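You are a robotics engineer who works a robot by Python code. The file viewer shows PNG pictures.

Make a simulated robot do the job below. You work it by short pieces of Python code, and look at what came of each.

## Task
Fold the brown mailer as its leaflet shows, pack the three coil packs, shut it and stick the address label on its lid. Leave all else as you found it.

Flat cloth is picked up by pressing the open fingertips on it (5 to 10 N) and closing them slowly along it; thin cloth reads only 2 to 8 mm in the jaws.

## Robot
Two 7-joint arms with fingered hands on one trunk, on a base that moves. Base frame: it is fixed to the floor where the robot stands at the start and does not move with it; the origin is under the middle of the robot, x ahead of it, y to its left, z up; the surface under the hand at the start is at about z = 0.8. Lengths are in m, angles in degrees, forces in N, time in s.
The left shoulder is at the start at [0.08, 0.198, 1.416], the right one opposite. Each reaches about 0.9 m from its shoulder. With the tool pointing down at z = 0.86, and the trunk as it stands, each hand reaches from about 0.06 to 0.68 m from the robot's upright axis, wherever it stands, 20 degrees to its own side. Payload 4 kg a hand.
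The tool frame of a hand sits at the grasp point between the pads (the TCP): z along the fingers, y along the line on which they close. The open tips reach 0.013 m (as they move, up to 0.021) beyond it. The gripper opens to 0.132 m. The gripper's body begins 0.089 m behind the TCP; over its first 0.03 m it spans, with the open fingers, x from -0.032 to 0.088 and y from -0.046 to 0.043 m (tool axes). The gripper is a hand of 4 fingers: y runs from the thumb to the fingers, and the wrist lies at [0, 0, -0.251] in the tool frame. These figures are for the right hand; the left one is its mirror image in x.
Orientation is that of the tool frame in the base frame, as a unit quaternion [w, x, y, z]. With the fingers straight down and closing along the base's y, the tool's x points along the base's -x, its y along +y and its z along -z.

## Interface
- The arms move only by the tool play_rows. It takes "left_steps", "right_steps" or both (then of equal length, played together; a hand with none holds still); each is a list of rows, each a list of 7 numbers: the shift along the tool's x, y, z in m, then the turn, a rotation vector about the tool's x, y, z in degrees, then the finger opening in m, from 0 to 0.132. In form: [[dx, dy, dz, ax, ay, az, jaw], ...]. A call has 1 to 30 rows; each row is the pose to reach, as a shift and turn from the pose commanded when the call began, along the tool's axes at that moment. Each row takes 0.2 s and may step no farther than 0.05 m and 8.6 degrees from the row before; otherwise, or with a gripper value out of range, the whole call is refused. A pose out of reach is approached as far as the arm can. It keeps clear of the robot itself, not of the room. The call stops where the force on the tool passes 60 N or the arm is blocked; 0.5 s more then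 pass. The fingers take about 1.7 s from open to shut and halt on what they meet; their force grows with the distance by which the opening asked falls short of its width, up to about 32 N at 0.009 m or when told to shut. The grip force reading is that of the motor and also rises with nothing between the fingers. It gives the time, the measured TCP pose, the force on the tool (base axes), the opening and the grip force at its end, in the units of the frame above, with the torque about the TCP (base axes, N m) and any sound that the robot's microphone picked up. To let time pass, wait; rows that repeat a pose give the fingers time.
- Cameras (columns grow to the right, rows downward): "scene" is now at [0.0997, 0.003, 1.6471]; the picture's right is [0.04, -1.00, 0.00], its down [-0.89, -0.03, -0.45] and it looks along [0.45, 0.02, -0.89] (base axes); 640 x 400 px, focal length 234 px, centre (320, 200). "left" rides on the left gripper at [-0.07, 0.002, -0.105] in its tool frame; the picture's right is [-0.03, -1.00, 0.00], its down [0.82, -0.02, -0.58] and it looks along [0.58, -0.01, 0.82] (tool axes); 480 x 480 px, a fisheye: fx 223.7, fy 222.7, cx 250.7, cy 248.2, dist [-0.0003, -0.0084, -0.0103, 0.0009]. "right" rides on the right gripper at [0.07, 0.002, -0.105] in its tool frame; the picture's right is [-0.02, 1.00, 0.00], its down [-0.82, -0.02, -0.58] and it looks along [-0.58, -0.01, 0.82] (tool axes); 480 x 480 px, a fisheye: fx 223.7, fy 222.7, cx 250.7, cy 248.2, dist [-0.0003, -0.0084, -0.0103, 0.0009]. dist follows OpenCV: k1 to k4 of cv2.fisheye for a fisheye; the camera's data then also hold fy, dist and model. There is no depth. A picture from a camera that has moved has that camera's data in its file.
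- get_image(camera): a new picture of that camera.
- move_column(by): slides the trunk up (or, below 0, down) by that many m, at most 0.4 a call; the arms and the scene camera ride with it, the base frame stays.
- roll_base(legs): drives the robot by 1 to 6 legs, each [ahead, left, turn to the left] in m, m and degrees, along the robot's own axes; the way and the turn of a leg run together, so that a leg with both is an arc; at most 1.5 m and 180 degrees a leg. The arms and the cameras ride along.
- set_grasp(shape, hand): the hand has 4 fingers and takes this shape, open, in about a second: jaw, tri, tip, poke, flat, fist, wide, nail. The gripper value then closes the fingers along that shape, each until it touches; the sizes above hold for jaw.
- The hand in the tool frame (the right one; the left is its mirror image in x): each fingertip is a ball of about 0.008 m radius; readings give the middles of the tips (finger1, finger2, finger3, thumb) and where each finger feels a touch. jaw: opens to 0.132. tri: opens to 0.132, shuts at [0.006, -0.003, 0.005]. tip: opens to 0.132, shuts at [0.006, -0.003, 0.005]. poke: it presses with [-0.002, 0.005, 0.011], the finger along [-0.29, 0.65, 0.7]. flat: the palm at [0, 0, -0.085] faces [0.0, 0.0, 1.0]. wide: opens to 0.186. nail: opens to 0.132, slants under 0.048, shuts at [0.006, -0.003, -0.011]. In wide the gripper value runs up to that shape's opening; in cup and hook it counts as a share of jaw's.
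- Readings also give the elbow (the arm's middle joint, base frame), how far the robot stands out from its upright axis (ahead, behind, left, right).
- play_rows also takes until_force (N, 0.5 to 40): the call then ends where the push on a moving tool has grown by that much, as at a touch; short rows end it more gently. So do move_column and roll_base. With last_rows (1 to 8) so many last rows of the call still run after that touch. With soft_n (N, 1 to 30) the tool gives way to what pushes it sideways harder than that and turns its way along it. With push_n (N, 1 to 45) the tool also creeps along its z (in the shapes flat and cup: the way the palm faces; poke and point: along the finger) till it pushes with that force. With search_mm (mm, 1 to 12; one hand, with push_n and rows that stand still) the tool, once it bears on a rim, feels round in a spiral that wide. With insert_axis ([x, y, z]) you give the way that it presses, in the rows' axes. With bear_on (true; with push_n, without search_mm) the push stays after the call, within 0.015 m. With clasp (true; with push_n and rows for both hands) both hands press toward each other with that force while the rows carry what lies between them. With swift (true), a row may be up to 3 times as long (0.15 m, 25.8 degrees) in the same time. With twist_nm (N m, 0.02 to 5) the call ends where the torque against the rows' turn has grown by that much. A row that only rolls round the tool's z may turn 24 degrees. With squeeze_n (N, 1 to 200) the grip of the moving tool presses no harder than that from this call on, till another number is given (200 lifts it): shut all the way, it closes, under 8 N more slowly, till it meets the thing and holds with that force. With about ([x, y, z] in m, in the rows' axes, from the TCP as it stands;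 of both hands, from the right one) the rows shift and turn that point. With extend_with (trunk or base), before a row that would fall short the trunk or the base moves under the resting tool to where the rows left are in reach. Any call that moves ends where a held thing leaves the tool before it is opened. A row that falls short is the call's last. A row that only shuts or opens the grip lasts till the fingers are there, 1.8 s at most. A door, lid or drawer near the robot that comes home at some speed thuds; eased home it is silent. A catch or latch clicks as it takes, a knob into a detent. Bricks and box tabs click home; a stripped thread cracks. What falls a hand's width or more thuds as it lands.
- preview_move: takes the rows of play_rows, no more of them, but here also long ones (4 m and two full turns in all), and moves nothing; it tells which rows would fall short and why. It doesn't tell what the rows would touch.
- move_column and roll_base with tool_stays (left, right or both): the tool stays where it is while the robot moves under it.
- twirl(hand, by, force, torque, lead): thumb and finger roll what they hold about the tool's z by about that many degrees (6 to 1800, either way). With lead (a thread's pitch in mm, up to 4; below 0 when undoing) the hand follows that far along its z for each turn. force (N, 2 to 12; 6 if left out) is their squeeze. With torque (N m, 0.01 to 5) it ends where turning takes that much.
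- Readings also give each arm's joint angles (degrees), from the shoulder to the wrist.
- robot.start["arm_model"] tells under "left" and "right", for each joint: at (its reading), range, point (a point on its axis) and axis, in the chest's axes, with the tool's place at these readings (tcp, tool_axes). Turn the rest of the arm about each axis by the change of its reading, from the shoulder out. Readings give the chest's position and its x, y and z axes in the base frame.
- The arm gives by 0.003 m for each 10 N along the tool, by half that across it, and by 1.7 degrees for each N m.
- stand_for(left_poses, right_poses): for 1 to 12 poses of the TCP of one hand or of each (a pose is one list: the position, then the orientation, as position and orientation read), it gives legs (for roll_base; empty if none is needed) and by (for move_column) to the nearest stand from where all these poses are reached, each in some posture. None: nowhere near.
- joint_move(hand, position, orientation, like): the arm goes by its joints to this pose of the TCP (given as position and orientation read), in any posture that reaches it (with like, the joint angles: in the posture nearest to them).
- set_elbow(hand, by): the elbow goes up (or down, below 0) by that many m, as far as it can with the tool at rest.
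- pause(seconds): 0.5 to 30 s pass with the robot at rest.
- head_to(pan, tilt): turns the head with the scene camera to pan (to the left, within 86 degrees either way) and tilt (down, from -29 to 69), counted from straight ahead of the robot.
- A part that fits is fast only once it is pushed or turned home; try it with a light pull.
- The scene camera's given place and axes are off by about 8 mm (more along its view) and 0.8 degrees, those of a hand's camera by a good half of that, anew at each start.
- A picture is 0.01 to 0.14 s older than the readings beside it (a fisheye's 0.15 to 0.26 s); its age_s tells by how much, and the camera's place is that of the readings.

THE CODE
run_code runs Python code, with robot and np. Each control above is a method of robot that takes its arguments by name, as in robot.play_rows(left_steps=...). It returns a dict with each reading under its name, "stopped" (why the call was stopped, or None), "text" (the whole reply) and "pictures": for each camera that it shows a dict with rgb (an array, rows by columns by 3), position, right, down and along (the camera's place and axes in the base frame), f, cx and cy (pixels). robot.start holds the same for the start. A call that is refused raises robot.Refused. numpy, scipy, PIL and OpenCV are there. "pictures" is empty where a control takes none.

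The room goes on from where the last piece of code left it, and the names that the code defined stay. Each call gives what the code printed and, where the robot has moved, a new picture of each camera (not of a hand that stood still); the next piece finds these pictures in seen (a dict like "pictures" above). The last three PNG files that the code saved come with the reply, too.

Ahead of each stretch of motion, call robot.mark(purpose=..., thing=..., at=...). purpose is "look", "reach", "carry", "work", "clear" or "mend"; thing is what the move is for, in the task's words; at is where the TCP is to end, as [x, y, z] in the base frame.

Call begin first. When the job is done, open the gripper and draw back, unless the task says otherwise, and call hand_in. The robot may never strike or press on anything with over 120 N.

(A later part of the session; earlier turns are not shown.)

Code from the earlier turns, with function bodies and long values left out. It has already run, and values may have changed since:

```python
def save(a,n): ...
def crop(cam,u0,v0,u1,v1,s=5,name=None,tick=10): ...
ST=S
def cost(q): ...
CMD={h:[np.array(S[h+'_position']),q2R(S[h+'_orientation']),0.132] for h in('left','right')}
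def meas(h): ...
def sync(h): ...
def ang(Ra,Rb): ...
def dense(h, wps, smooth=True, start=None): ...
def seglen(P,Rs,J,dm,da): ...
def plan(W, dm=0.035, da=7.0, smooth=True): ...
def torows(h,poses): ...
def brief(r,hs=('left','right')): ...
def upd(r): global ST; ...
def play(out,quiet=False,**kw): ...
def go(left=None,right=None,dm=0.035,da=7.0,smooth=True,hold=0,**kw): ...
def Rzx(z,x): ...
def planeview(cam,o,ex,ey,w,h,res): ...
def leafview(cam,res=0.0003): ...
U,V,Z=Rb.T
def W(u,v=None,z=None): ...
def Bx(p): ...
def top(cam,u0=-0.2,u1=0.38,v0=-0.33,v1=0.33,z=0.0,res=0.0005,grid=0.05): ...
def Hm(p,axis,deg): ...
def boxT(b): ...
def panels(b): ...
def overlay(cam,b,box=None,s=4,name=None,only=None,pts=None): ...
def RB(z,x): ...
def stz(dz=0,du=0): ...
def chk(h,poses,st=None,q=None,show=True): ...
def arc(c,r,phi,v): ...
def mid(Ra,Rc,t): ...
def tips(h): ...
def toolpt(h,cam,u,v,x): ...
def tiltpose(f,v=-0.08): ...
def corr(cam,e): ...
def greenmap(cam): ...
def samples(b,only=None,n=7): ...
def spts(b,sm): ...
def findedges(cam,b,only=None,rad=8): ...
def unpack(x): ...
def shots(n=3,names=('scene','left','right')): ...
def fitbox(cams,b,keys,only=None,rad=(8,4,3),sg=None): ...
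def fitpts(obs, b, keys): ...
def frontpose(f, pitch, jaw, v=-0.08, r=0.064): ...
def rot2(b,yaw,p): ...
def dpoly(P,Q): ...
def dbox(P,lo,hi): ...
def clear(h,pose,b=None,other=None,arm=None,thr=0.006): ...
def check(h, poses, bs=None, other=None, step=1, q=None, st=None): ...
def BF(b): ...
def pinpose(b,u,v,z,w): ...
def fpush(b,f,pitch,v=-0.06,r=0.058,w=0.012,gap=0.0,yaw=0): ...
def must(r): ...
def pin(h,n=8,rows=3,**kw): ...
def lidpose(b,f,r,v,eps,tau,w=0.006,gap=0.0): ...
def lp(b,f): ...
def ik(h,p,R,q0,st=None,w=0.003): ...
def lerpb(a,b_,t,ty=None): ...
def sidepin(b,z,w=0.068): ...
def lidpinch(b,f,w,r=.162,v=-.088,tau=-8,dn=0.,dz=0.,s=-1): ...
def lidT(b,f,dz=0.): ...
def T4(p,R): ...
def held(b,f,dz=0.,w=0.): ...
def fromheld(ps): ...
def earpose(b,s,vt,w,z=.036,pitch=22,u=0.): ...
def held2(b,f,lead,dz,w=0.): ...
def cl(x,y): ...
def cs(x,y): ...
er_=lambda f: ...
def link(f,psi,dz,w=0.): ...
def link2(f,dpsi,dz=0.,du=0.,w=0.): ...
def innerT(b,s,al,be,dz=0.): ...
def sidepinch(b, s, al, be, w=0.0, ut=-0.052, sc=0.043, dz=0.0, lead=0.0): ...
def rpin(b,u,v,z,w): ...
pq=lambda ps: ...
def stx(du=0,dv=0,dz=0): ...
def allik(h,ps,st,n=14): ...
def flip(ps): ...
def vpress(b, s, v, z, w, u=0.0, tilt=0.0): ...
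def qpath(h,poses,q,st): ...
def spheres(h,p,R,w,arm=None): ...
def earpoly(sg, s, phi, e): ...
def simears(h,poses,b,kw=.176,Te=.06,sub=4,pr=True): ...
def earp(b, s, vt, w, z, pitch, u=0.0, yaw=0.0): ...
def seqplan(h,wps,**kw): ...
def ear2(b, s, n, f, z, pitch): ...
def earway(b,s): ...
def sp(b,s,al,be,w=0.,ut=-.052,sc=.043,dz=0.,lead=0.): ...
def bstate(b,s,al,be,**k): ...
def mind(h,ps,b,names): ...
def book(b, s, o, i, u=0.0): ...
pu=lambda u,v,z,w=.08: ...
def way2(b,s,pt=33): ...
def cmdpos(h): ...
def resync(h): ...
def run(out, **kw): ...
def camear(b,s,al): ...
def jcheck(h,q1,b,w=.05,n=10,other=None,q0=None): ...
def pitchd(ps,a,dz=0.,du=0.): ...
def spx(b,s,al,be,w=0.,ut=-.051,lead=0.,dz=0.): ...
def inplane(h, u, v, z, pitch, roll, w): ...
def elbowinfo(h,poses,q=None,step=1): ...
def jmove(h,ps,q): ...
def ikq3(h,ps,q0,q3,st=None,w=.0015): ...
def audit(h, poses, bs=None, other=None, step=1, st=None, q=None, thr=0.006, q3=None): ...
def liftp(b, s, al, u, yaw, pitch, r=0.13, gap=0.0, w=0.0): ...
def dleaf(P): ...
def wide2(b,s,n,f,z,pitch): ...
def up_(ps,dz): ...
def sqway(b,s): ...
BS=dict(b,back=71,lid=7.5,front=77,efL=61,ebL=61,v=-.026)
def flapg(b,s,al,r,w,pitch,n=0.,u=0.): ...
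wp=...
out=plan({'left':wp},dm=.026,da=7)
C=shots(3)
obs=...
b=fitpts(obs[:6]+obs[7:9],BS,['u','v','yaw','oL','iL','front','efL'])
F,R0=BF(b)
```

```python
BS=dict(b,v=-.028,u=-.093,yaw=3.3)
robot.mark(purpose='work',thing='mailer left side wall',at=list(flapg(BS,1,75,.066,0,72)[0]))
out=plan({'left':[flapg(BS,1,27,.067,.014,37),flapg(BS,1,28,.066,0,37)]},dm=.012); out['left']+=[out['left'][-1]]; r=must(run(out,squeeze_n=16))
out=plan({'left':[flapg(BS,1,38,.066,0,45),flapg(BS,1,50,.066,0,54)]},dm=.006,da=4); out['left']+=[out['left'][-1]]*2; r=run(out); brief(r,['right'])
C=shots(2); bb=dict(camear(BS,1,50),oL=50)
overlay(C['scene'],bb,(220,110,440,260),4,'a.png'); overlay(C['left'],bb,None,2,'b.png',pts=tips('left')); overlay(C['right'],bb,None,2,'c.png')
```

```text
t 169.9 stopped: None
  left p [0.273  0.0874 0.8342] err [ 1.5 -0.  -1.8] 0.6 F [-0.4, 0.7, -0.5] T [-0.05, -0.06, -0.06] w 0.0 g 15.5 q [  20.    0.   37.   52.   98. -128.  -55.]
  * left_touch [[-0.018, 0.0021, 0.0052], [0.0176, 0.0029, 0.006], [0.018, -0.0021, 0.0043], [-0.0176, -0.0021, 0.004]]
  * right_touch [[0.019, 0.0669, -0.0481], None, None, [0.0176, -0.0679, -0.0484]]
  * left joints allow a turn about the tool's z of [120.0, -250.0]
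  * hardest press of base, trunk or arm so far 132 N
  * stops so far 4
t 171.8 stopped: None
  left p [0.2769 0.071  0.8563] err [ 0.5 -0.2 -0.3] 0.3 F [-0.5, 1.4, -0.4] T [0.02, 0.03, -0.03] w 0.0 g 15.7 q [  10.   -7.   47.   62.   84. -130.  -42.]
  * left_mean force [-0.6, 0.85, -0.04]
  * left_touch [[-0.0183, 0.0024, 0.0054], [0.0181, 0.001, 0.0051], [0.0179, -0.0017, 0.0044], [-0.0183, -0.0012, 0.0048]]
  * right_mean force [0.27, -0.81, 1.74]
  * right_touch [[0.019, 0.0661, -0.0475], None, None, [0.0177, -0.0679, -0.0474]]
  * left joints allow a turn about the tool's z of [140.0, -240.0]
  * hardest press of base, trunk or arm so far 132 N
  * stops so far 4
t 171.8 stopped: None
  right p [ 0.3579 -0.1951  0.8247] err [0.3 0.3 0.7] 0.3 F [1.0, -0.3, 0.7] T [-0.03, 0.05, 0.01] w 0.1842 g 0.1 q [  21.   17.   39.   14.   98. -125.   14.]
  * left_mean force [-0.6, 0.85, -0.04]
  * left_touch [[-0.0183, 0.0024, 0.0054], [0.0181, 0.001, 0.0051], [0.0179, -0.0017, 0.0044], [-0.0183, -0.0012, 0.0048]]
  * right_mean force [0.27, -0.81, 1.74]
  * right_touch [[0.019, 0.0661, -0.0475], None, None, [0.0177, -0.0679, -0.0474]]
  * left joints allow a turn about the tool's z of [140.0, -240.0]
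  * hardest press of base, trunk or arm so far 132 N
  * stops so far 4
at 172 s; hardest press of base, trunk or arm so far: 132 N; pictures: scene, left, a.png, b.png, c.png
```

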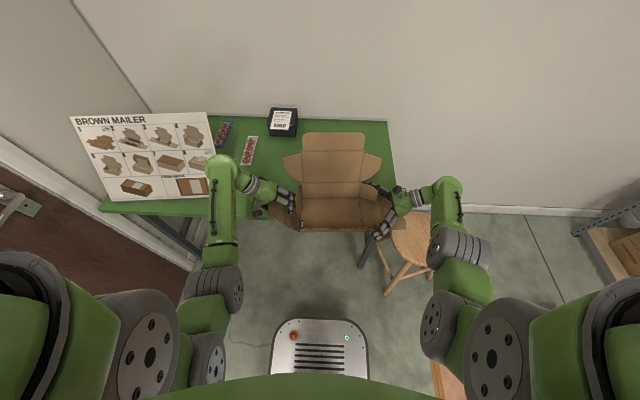

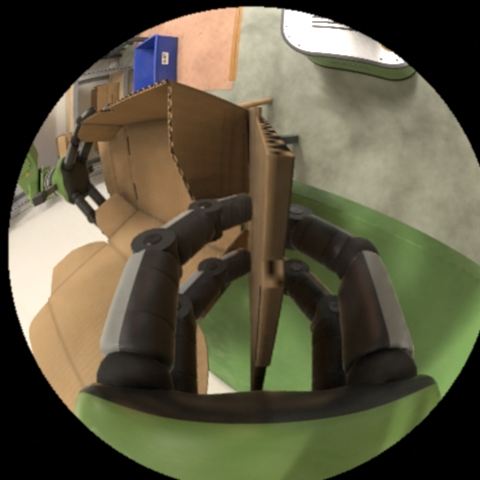

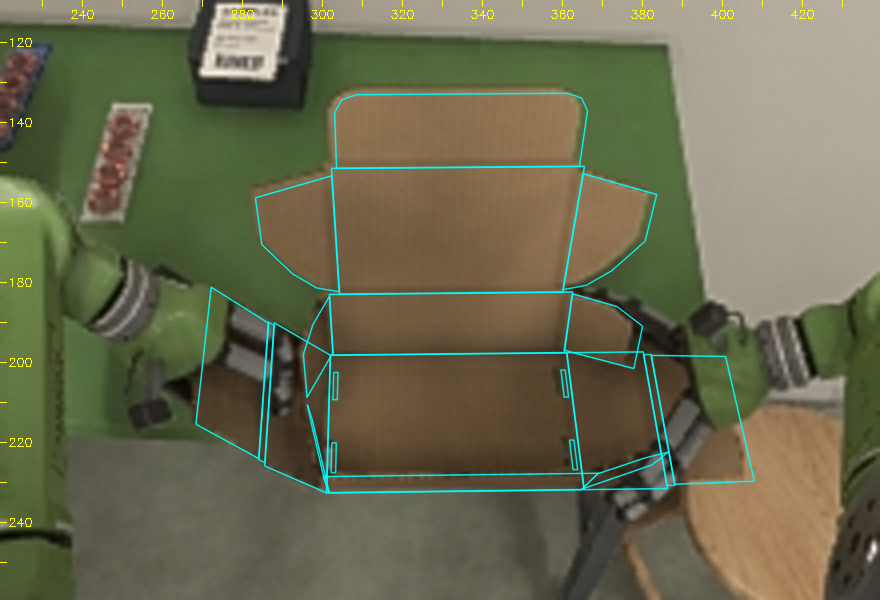

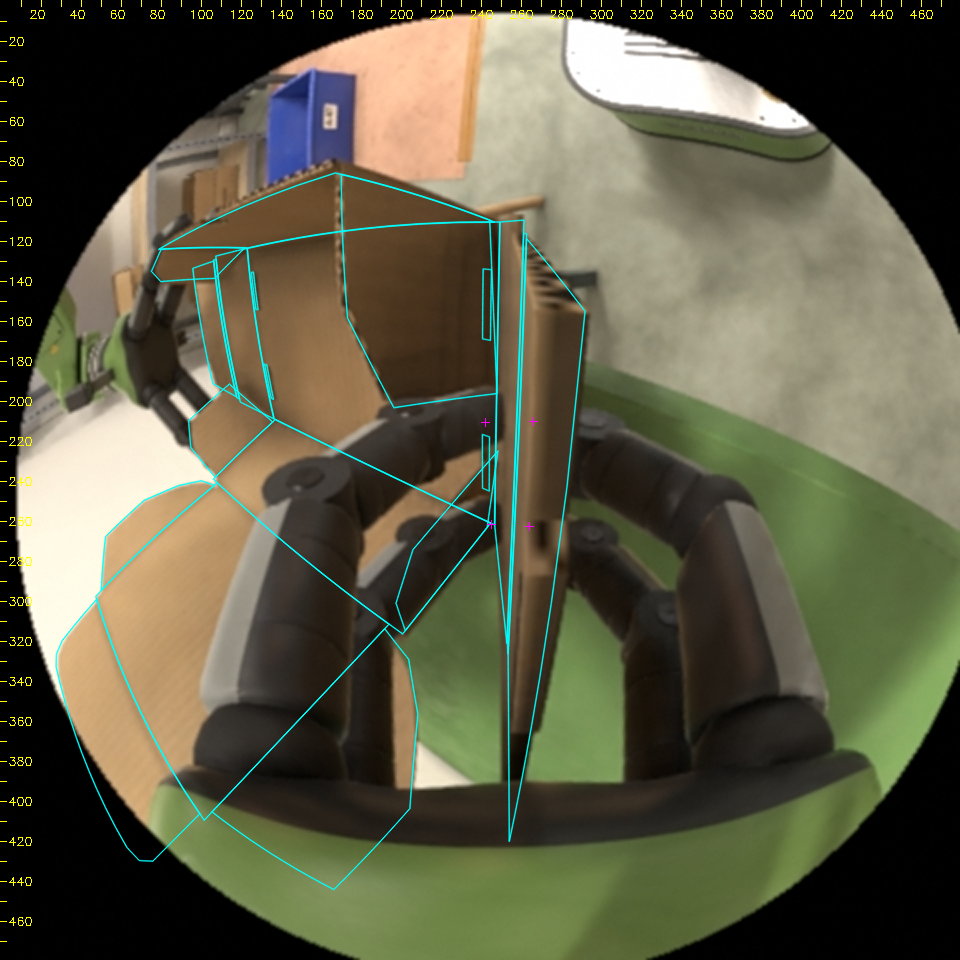

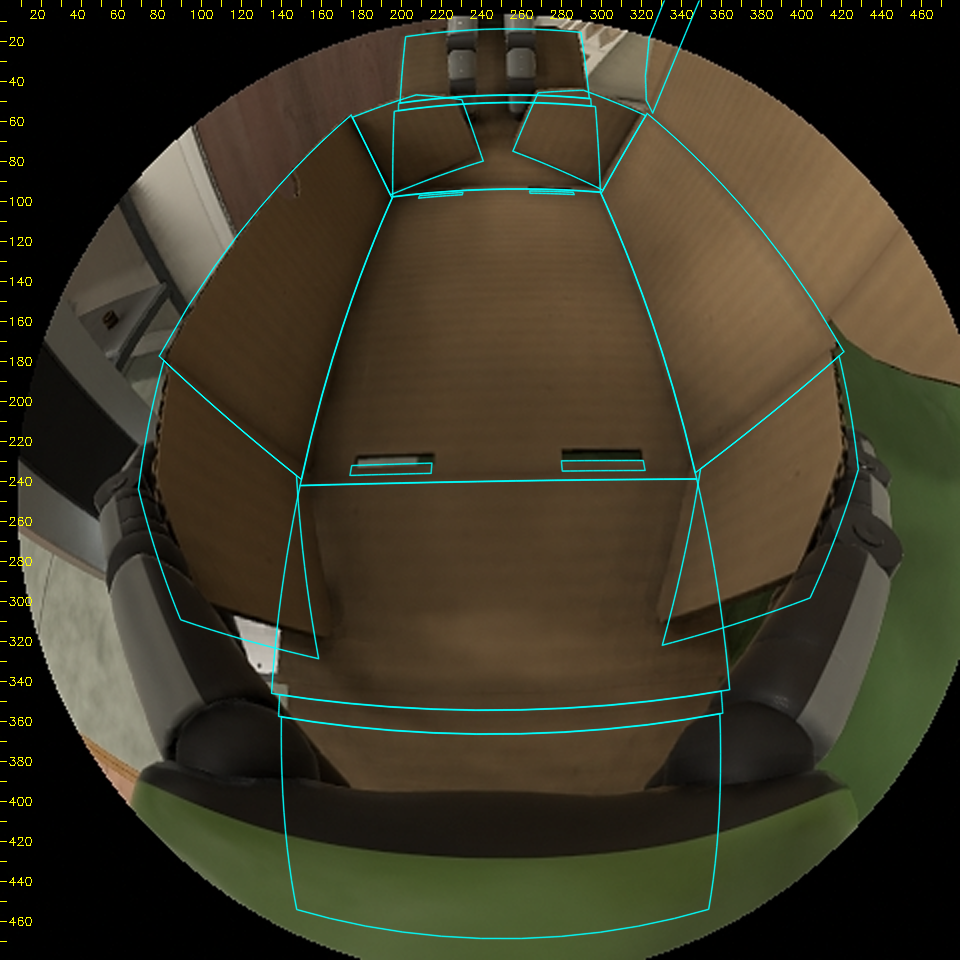

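```python
out=plan({'left':[flapg(BS,1,64,.0645,0,66),flapg(BS,1,78,.064,0,77)]},dm=.007,da=5); r=must(run(out))
robot.mark(purpose='work',thing='mailer front and back walls',at=list(CMD['right'][0]))
p,R,_=CMD['right']; out={'right':[(p,R,w) for w in(.178,.17,.162,.154,.146,.146,.146)]}; r=run(out); brief(r,['left'])
C=shots(2); bb=dict(BS,oL=78,front=85,back=83,efL=88,ebL=88,efR=25,ebR=28,v=-.0255)
bb=fitbox([C['scene'],C['left'],C['right']],bb,['u','v','yaw','front','back','lid'],rad=(6,4,3))
overlay(C['scene'],bb,(220,110,440,260),4,'a.png'); overlay(C['left'],bb,None,2,'b.png',pts=tips('left')); overlay(C['right'],bb,None,2,'c.png',pts=tips('right'))
```

```text
t 173.3 stopped: None
  left p [0.2859 0.0403 0.8698] err [ 0.6 -1.3  0.3] 0.3 F [-0.2, 3.1, 0.0] T [0.04, 0.04, -0.03] w 0.0 g 15.8 q [  -7.   -8.   53.   64.   64. -136.  -26.]
  * left_touch [[-0.0192, 0.0018, 0.0044], [0.0192, 0.0019, 0.0037], [0.0184, -0.0014, 0.0046], [-0.0184, -0.0004, 0.005]]
  * right_touch [[0.0196, 0.0654, -0.0476], None, None, [0.0174, -0.0676, -0.048]]
  * left joints allow a turn about the tool's z of [160.0, -210.0]
  * hardest press of base, trunk or arm so far 132 N
  * stops so far 4
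t 175.2 stopped: None
  right p [ 0.3573 -0.1953  0.8247] err [-0.3  0.1  0.7] 0.4 F [2.4, -3.0, 2.6] T [0.02, 0.15, 0.03] w 0.1602 g 4.8 q [  21.   17.   39.   14.   99. -125.   14.]
  * left_mean force [-0.6, 2.72, 0.05]
  * left_touch [[-0.0186, 0.002, 0.004], [0.019, 0.0034, 0.0044], [0.0183, -0.0019, 0.0049], [-0.0179, -0.0017, 0.0049]]
  * right_mean force [1.47, -2.8, 2.81]
  * right_touch [[0.0227, 0.0801, -0.0007], None, None, [0.0167, -0.0576, -0.0458]]
  * right joints allow a turn about the tool's z of [160.0, -200.0]
  * hardest press of base, trunk or arm so far 132 N
  * stops so far 4
t 175.2 stopped: None
  left p [0.2859 0.0403 0.8698] err [ 0.6 -1.3  0.3] 0.4 F [-0.8, 3.6, 0.5] T [0.06, 0.03, -0.04] w 0.0 g 16.5 q [  -7.   -8.   53.   64.   64. -136.  -26.]
  * left_mean force [-0.6, 2.72, 0.05]
  * left_touch [[-0.0186, 0.002, 0.004], [0.019, 0.0034, 0.0044], [0.0183, -0.0019, 0.0049], [-0.0179, -0.0017, 0.0049]]
  * right_mean force [1.47, -2.8, 2.81]
  * right_touch [[0.0227, 0.0801, -0.0007], None, None, [0.0167, -0.0576, -0.0458]]
  * right joints allow a turn about the tool's z of [160.0, -200.0]
  * hardest press of base, trunk or arm so far 132 N
  * stops so far 4
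[32, 9, 0] 0.71 {'u': -0.0703, 'v': -0.0163, 'yaw': 0.2428, 'front': 85.0, 'back': 81.2813, 'lid': 4.7712}
at 175 s; hardest press of base, trunk or arm so far: 132 N; pictures: scene, right, left, a.png, b.png, c.png
```

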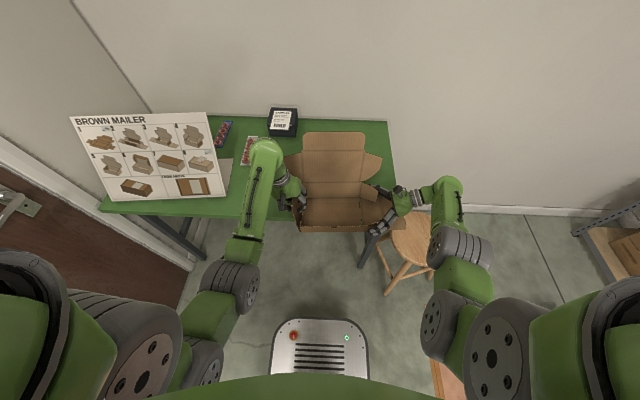

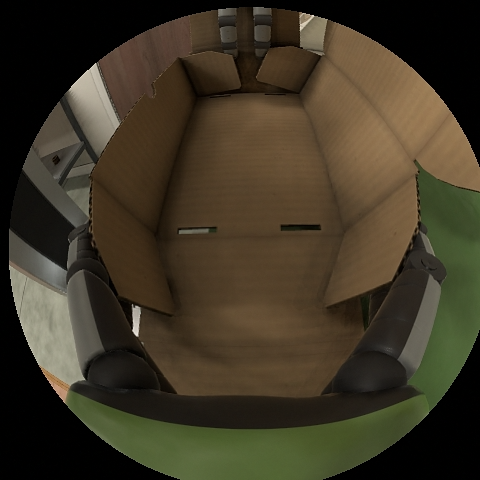

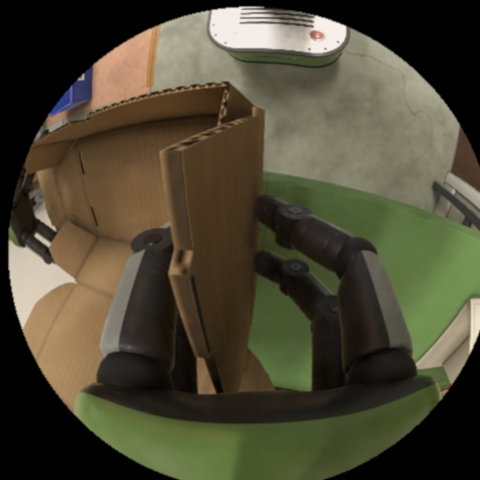

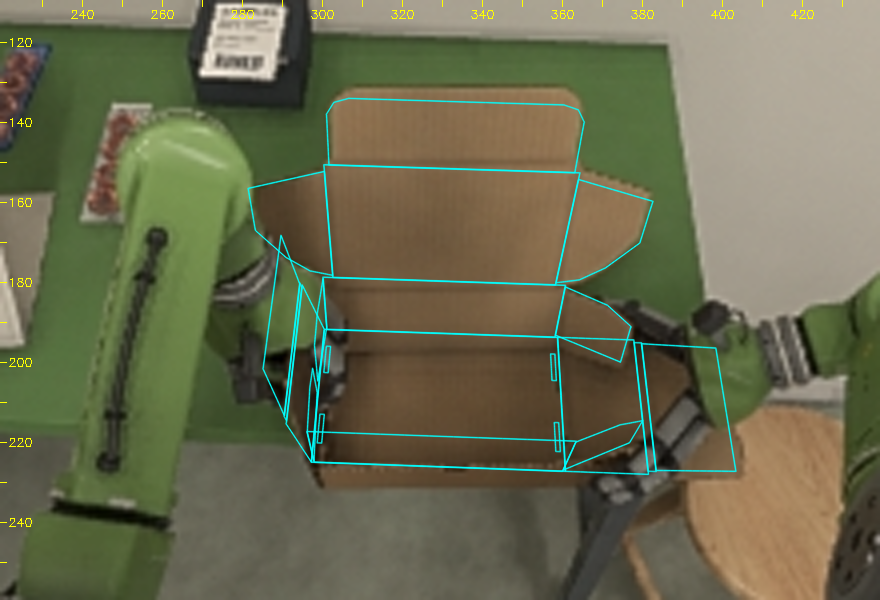

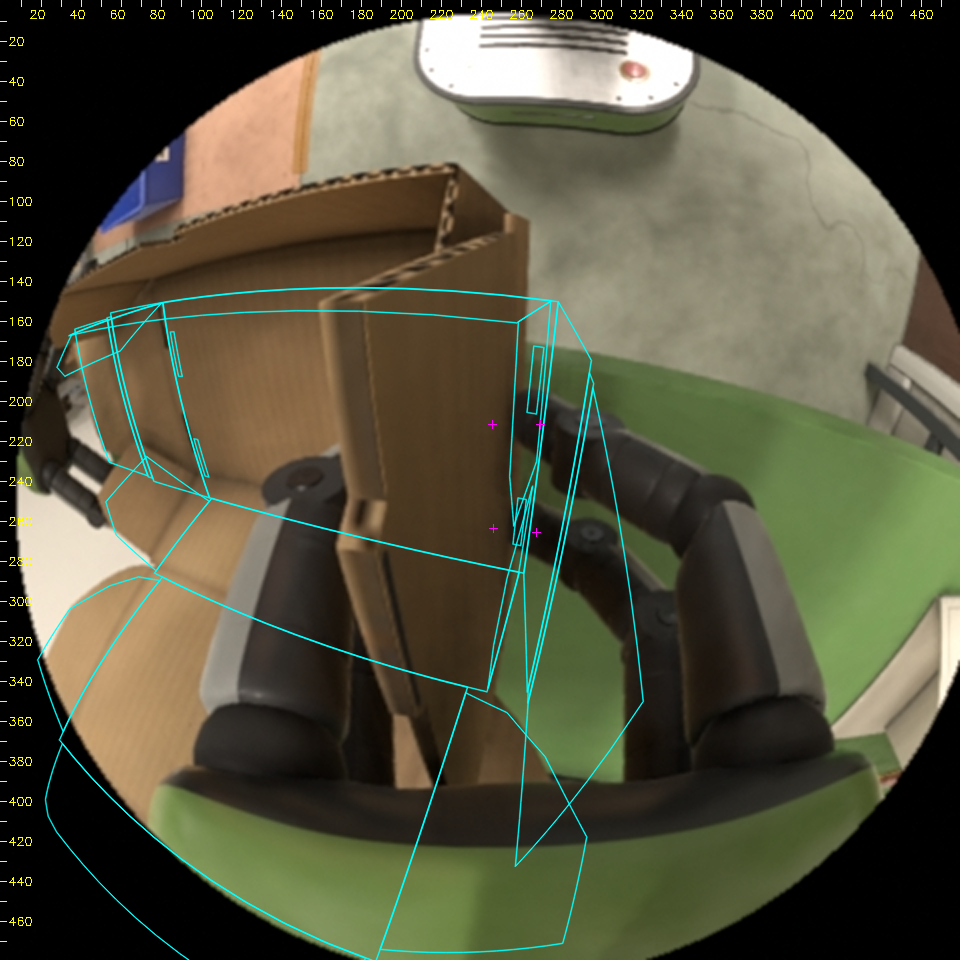

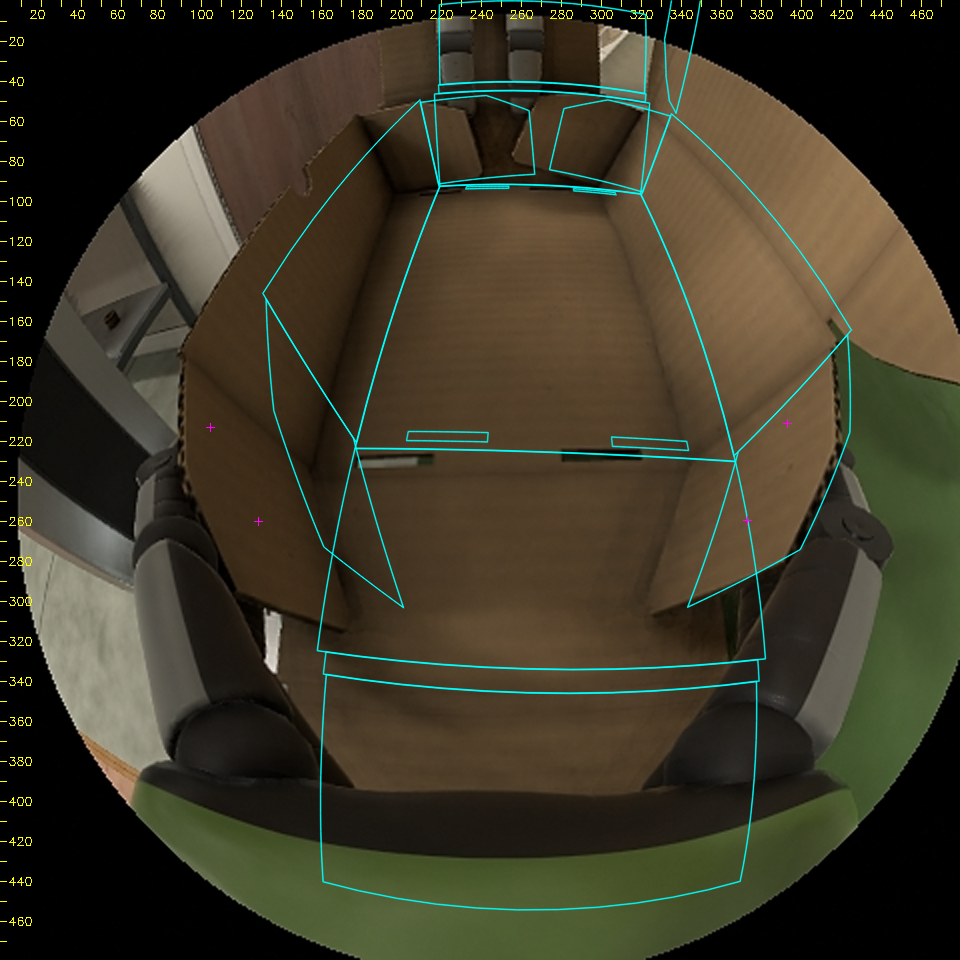

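```python
cr=C['right']; cl=C['left']
obs=[(cr,'front',1,90,174),(cr,'front',2,180,58),(cr,'back',1,417,168),(cr,'back',2,321,54),(cr,'efR',1,171,314),(cr,'ebR',1,326,307),(cr,'slotR0',3,178,233),(cr,'slotR0',2,216,231),(cr,'slotR1',3,280,230),(cr,'slotR1',2,320,229),(cr,'efL',1,240,88),(cr,'ebL',1,256,80),(cl,'front',2,227,83),(cl,'oL',1,258,108),(cl,'iL',1,171,150),(C['scene'],'dR',4,382.5,158),(C['scene'],'iR',1,405,227.5)]
b0=dict(BS,oL=78,sL=8,iL=8,front=82,back=73,efL=85,ebL=85,efR=25,ebR=28,v=-.0255)
b=fitpts(obs,b0,['u','v','yaw','front','back','lid','efR','ebR','efL','ebL','oL','iL'])
overlay(cr,b,None,2,'c.png',pts=tips('right')); overlay(cl,b,(0,40,400,400),2,'b.png',pts=tips('left'))
F,R0=BF(b); print(((tips('left')-F(0,0,0))@R0).round(3),((tips('right')-F(0,0,0))@R0).round(3)); print(ST['right_fingertips'])
```

```text
[-1.3 -3.8 -1.  -2.   0.9  1.3  0.2  1.9  2.3  4.9 -1.7  2.6 -1.  -0.2  1.1  0.4  1.6 -0.1  2.2  0.5  2.   1.  -2.1  0.8  5.9 -1.   0.  -1.2 -0.  -0.2 -0.1
  0.   2.1  1.9] {'u': -0.0939, 'v': -0.0249, 'yaw': 3.668, 'front': 80.3543, 'back': 71.3143, 'lid': 7.382, 'efR': 24.0939, 'ebR': 29.7681, 'efL': 100.5167, 'ebL': 96.117, 'oL': 82.9599, 'iL': -5.8387}
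[[-0.016  0.114  0.067]
 [ 0.02   0.114  0.066]
 [ 0.02   0.127  0.065]
 [-0.016  0.126  0.063]] [[ 0.085 -0.119  0.041]
 [ 0.082 -0.135  0.009]
 [-0.081 -0.133  0.01 ]
 [-0.085 -0.117  0.043]]
[[0.0177, 0.0845, -0.0022], [-0.0186, 0.0815, -0.0016], [-0.0173, -0.0811, 0.0001], [0.0195, -0.0852, -0.0018]]
at 175 s; hardest press of base, trunk or arm so far: 132 N; pictures: c.png, b.png
```

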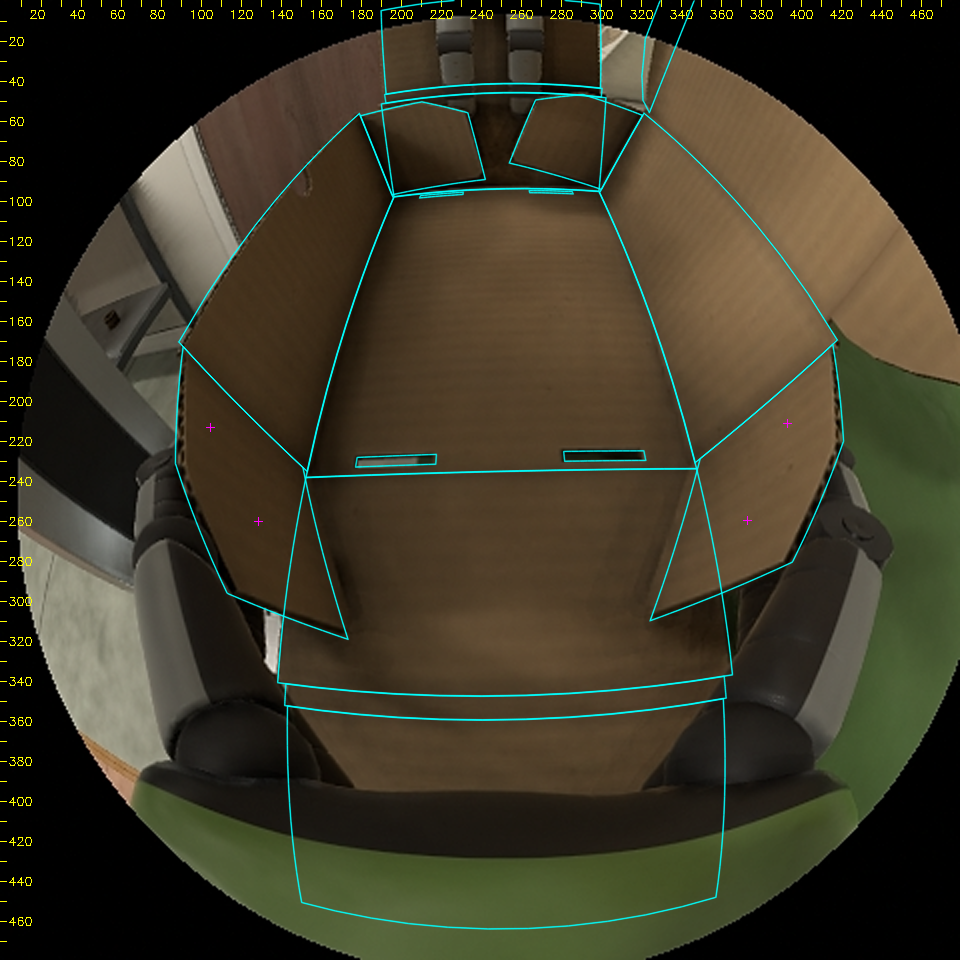

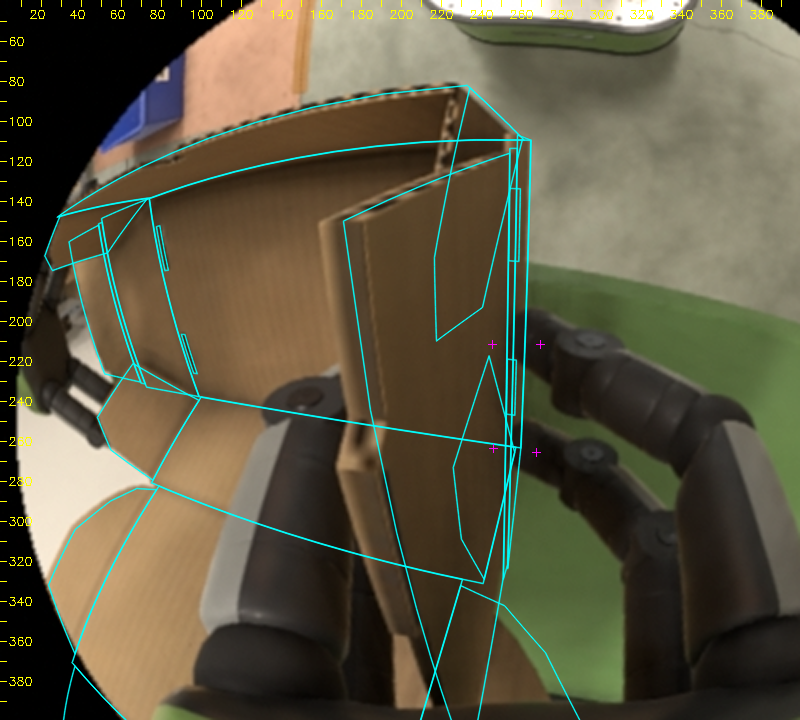

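```python
BS=dict(b,iL=0,sL=3)
p,R,_=CMD['right']; out={'right':[(p+Z*.007*t,R,.146-.017*t) for t in(.33,.66,1,1,1,1)]}; r=run(out)
def wallfit(b0,pts,keys): return fitpts([(C[c],)+tuple(o) for c,*o in pts],b0,keys)
C=shots(2); bb=dict(BS,front=87,back=81)
overlay(C['right'],bb,None,2,'c.png',pts=tips('right')); overlay(C['scene'],bb,(220,110,440,260),4,'a.png'); print(((tips('right')-F(0,0,0))@R0).round(3))
```

```text
t 176.9 stopped: None
  right p [ 0.3595 -0.1944  0.8321] err [1.9 1.  1.1] 0.3 F [0.3, -4.6, 0.1] T [0.02, -0.04, 0.02] w 0.1309 g 8.7 q [  22.   16.   41.   15.  100. -127.   17.]
  * left_mean force [-1.66, 2.31, -0.66]
  * left_touch [[-0.0192, 0.0035, 0.0043], [0.0189, 0.0017, 0.0035], [0.0173, -0.0017, 0.0046], [-0.0178, 0.0001, 0.006]]
  * right_mean force [1.96, -2.7, -0.43]
  * right_touch [[0.0197, 0.0666, 0.0063], [-0.0239, 0.0674, 0.0096], [-0.019, -0.0615, 0.0116], [0.0201, -0.0682, 0.0081]]
  * right joints allow a turn about the tool's z of [160.0, -200.0]
  * hardest press of base, trunk or arm so far 132 N
  * stops so far 4
[[ 0.076 -0.113  0.045]
 [ 0.07  -0.127  0.012]
 [-0.063 -0.126  0.013]
 [-0.07  -0.111  0.048]]
at 177 s; hardest press of base, trunk or arm so far: 132 N; pictures: scene, right, c.png, a.png
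```

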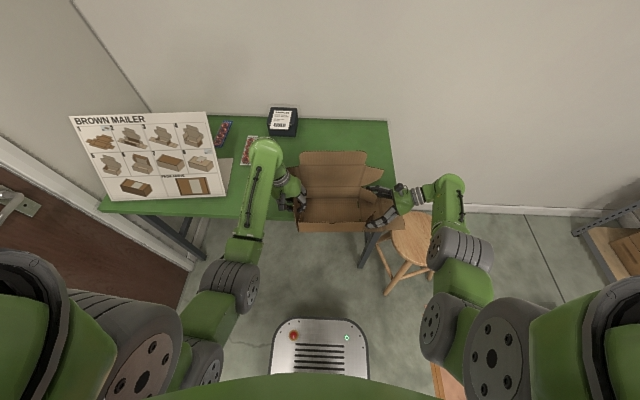

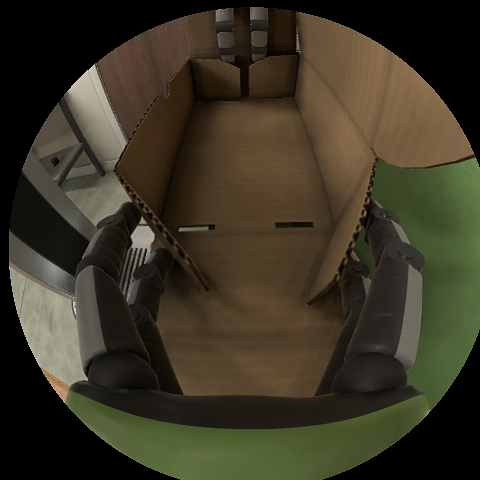

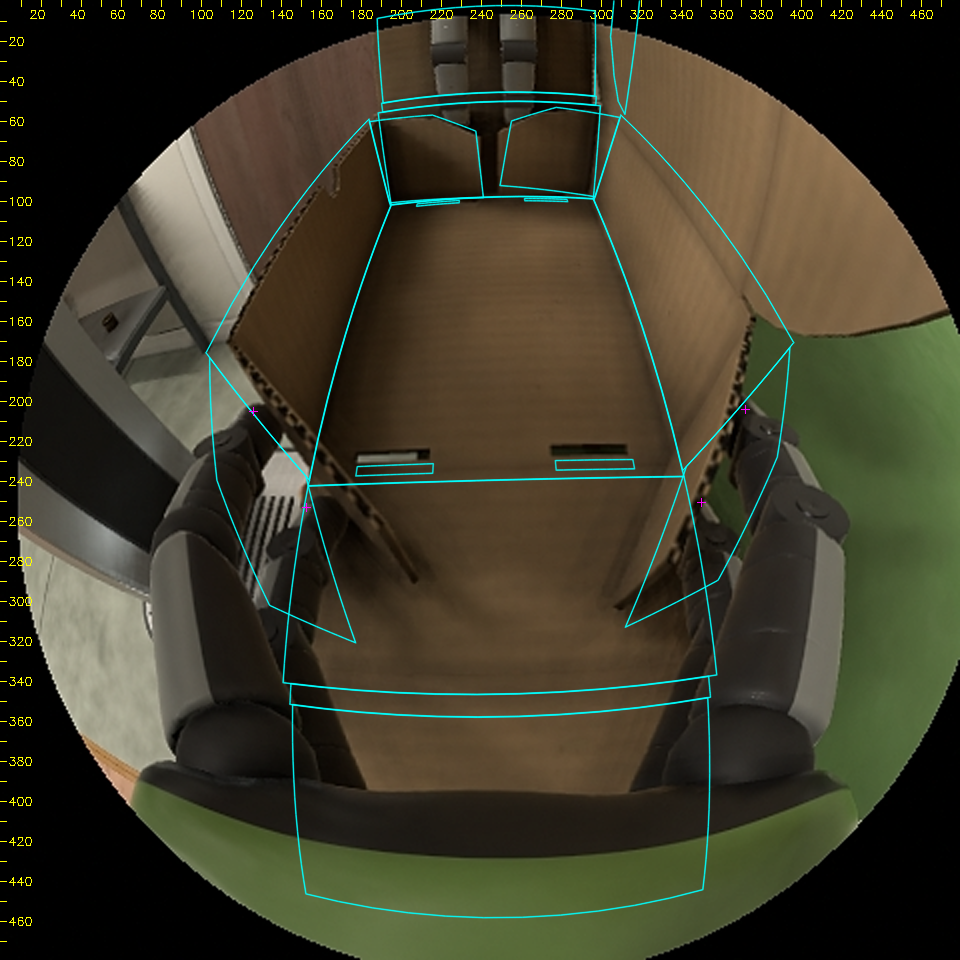

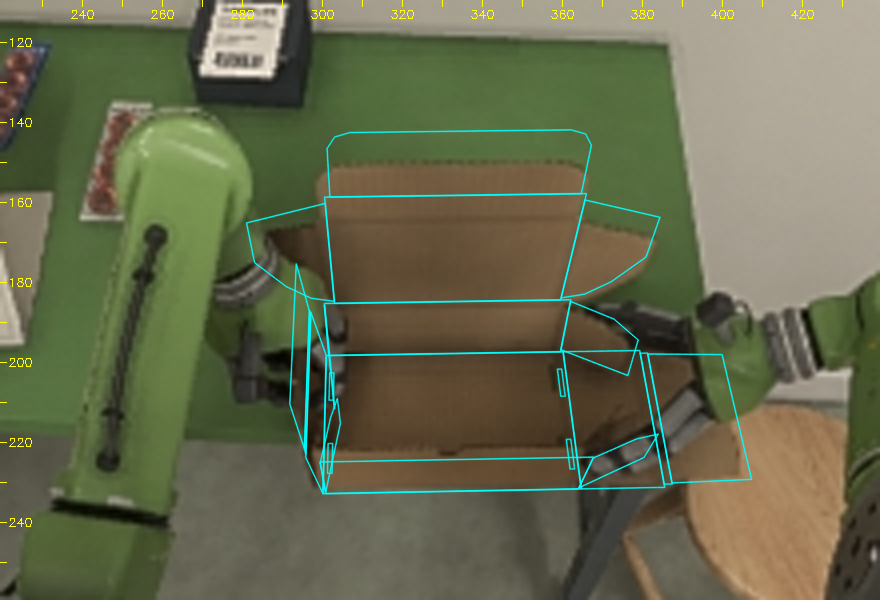

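```python
pts=[('right','front',1,113,170),('right','front',2,189,60),('right','back',1,375,157),('right','back',2,300,56),('right','efR',1,207,290),('right','ebR',1,307,304),('right','slotR0',3,177,230),('right','slotR0',2,215,228),('right','slotR1',3,275,226.5),('right','slotR1',2,313,225),('right','efL',1,240,97),('right','ebL',1,248,97),('scene','dR',4,384,167),('scene','iR',1,405,229),('scene','front',2,300,222.5)]
b=wallfit(dict(BS,front=90,back=88,efR=40,ebR=35),pts,['u','v','z','yaw','front','back','lid','efR','ebR','efL','ebL'])
overlay(C['left'],b,None,2,'b.png',pts=tips('left')); save(crop(C['right'],160,0,340,130,6),'c.png')
F,R0=BF(b); print(((tips('left')-F(0,0,0))@R0).round(3),((tips('right')-F(0,0,0))@R0).round(3))
```

```text
[ 0.1 -3.  -1.7 -1.9 -0.   2.4 -0.4 -1.   1.   1.1  0.2 -0.3  0.4 -0.1 -0.3  0.3 -0.5  0.1 -0.3  1.   0.8  0.1 -0.7  0.3 -1.4  0.3  0.1  0.7 -2.8  1.8] {'u': -0.0961, 'v': -0.0176, 'z': 0.0004, 'yaw': 3.8485, 'front': 90.9356, 'back': 88.5416, 'lid': 1.6936, 'efR': 44.3049, 'ebR': 28.7463, 'efL': 92.3976, 'ebL': 98.9198}
[[-0.014  0.106  0.066]
 [ 0.021  0.106  0.066]
 [ 0.022  0.119  0.064]
 [-0.014  0.119  0.063]] [[ 0.077 -0.12   0.045]
 [ 0.071 -0.135  0.012]
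 [-0.062 -0.133  0.013]
 [-0.069 -0.118  0.048]]
at 177 s; hardest press of base, trunk or arm so far: 132 N; pictures: b.png, c.png
```

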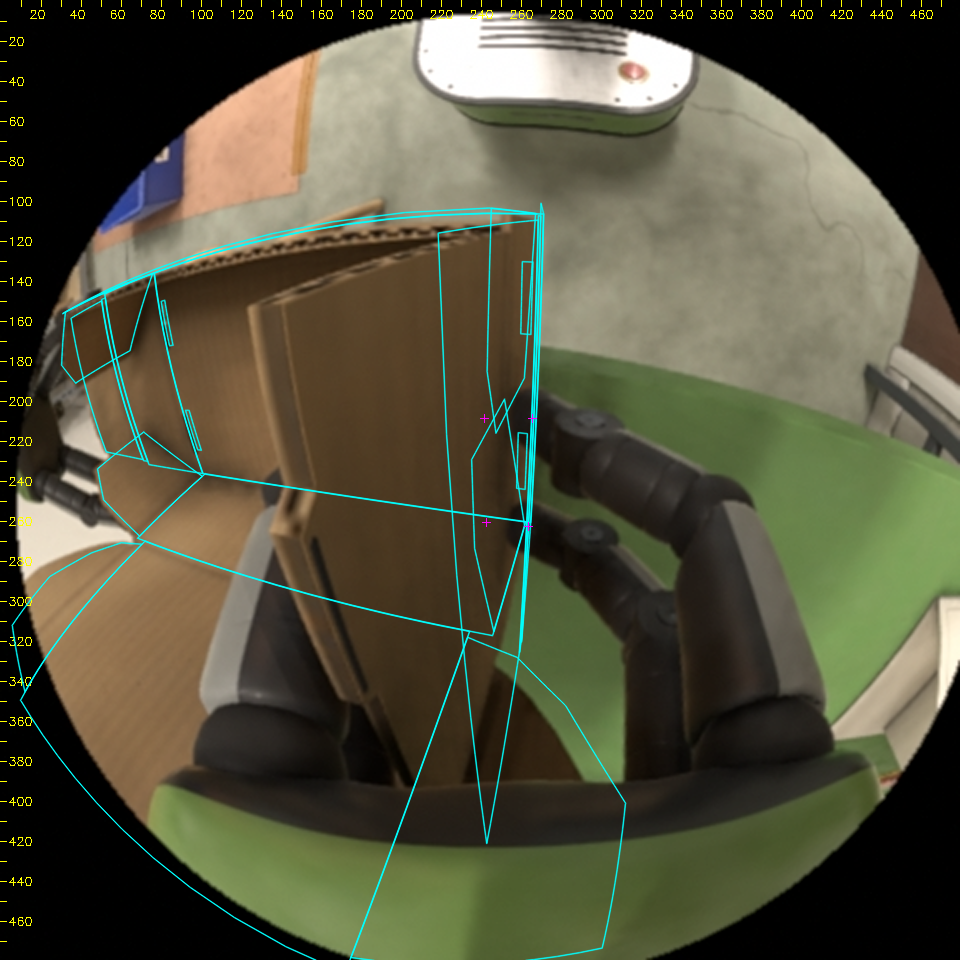

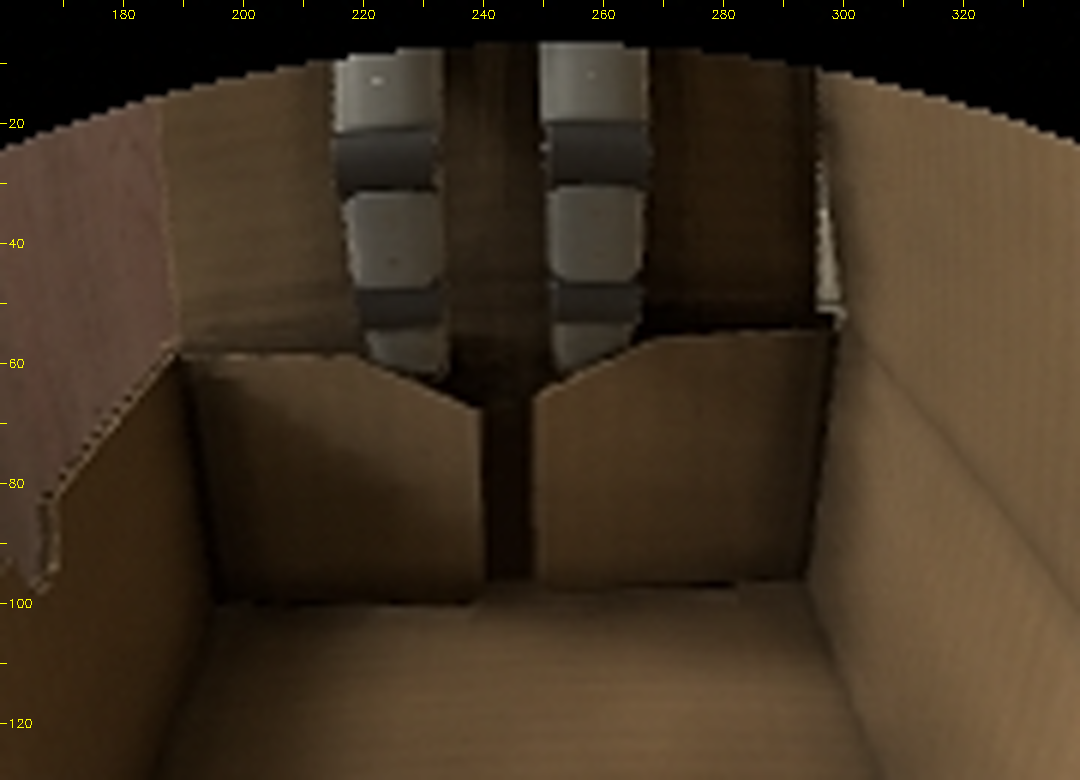

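```python
BS=dict(b,z=.002,v=-.019,oL=89); F,R0=BF(BS)
p,R,_=CMD['right']; d=R0@np.array([-.002,.0215,-.001])
out={'right':[(p+d*t,R,w) for t,w in[(.15,.135),(.35,.142),(.55,.148),(.8,.152),(1,.152),(1,.146),(1,.146),(1,.146)]]}
r=run(out); brief(r,['left'])
C=shots(2); bb=dict(BS,front=87,back=84,lid=5)
overlay(C['right'],bb,None,2,'c.png',pts=tips('right')); overlay(C['left'],bb,None,2,'b.png',pts=tips('left')); print(((tips('right')-F(0,0,0))@R0).round(3))
```

```text
t 180.0 stopped: None
  right p [ 0.3485 -0.1759  0.8317] err [-0.8 -0.4  1.7] 0.3 F [0.2, -2.6, 0.5] T [0.0, 0.05, -0.01] w 0.1438 g 7.7 q [  19.   11.   45.   17.  100. -125.   18.]
  * left_mean force [-1.02, 1.52, -0.23]
  * left_touch [[-0.0195, 0.0022, 0.0036], [0.0192, 0.0021, 0.0045], [0.0178, -0.0015, 0.0051], [-0.0195, -0.0015, 0.005]]
  * right_mean force [0.56, -1.6, 1.48]
  * right_touch [[0.0186, 0.0717, -0.0128], [-0.0166, 0.0714, 0.0051], [-0.0167, -0.0692, 0.0062], [0.0198, -0.0699, -0.0121]]
  * right joints allow a turn about the tool's z of [160.0, -200.0]
  * hardest press of base, trunk or arm so far 132 N
  * stops so far 4
t 180.0 stopped: None
  left p [0.2855 0.0402 0.8687] err [ 0.2 -1.4 -0.8] 0.3 F [-1.8, 3.0, 0.3] T [-0.04, 0.06, -0.07] w 0.0 g 15.4 q [  -6.   -8.   53.   64.   65. -136.  -25.]
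  * left_mean force [-1.02, 1.52, -0.23]
  * left_touch [[-0.0195, 0.0022, 0.0036], [0.0192, 0.0021, 0.0045], [0.0178, -0.0015, 0.0051], [-0.0195, -0.0015, 0.005]]
  * right_mean force [0.56, -1.6, 1.48]
  * right_touch [[0.0186, 0.0717, -0.0128], [-0.0166, 0.0714, 0.0051], [-0.0167, -0.0692, 0.0062], [0.0198, -0.0699, -0.0121]]
  * right joints allow a turn about the tool's z of [160.0, -200.0]
  * hardest press of base, trunk or arm so far 132 N
  * stops so far 4
[[ 0.08  -0.102  0.047]
 [ 0.076 -0.116  0.014]
 [-0.075 -0.114  0.014]
 [-0.078 -0.098  0.046]]
at 180 s; hardest press of base, trunk or arm so far: 132 N; pictures: scene, right, c.png, b.png
```

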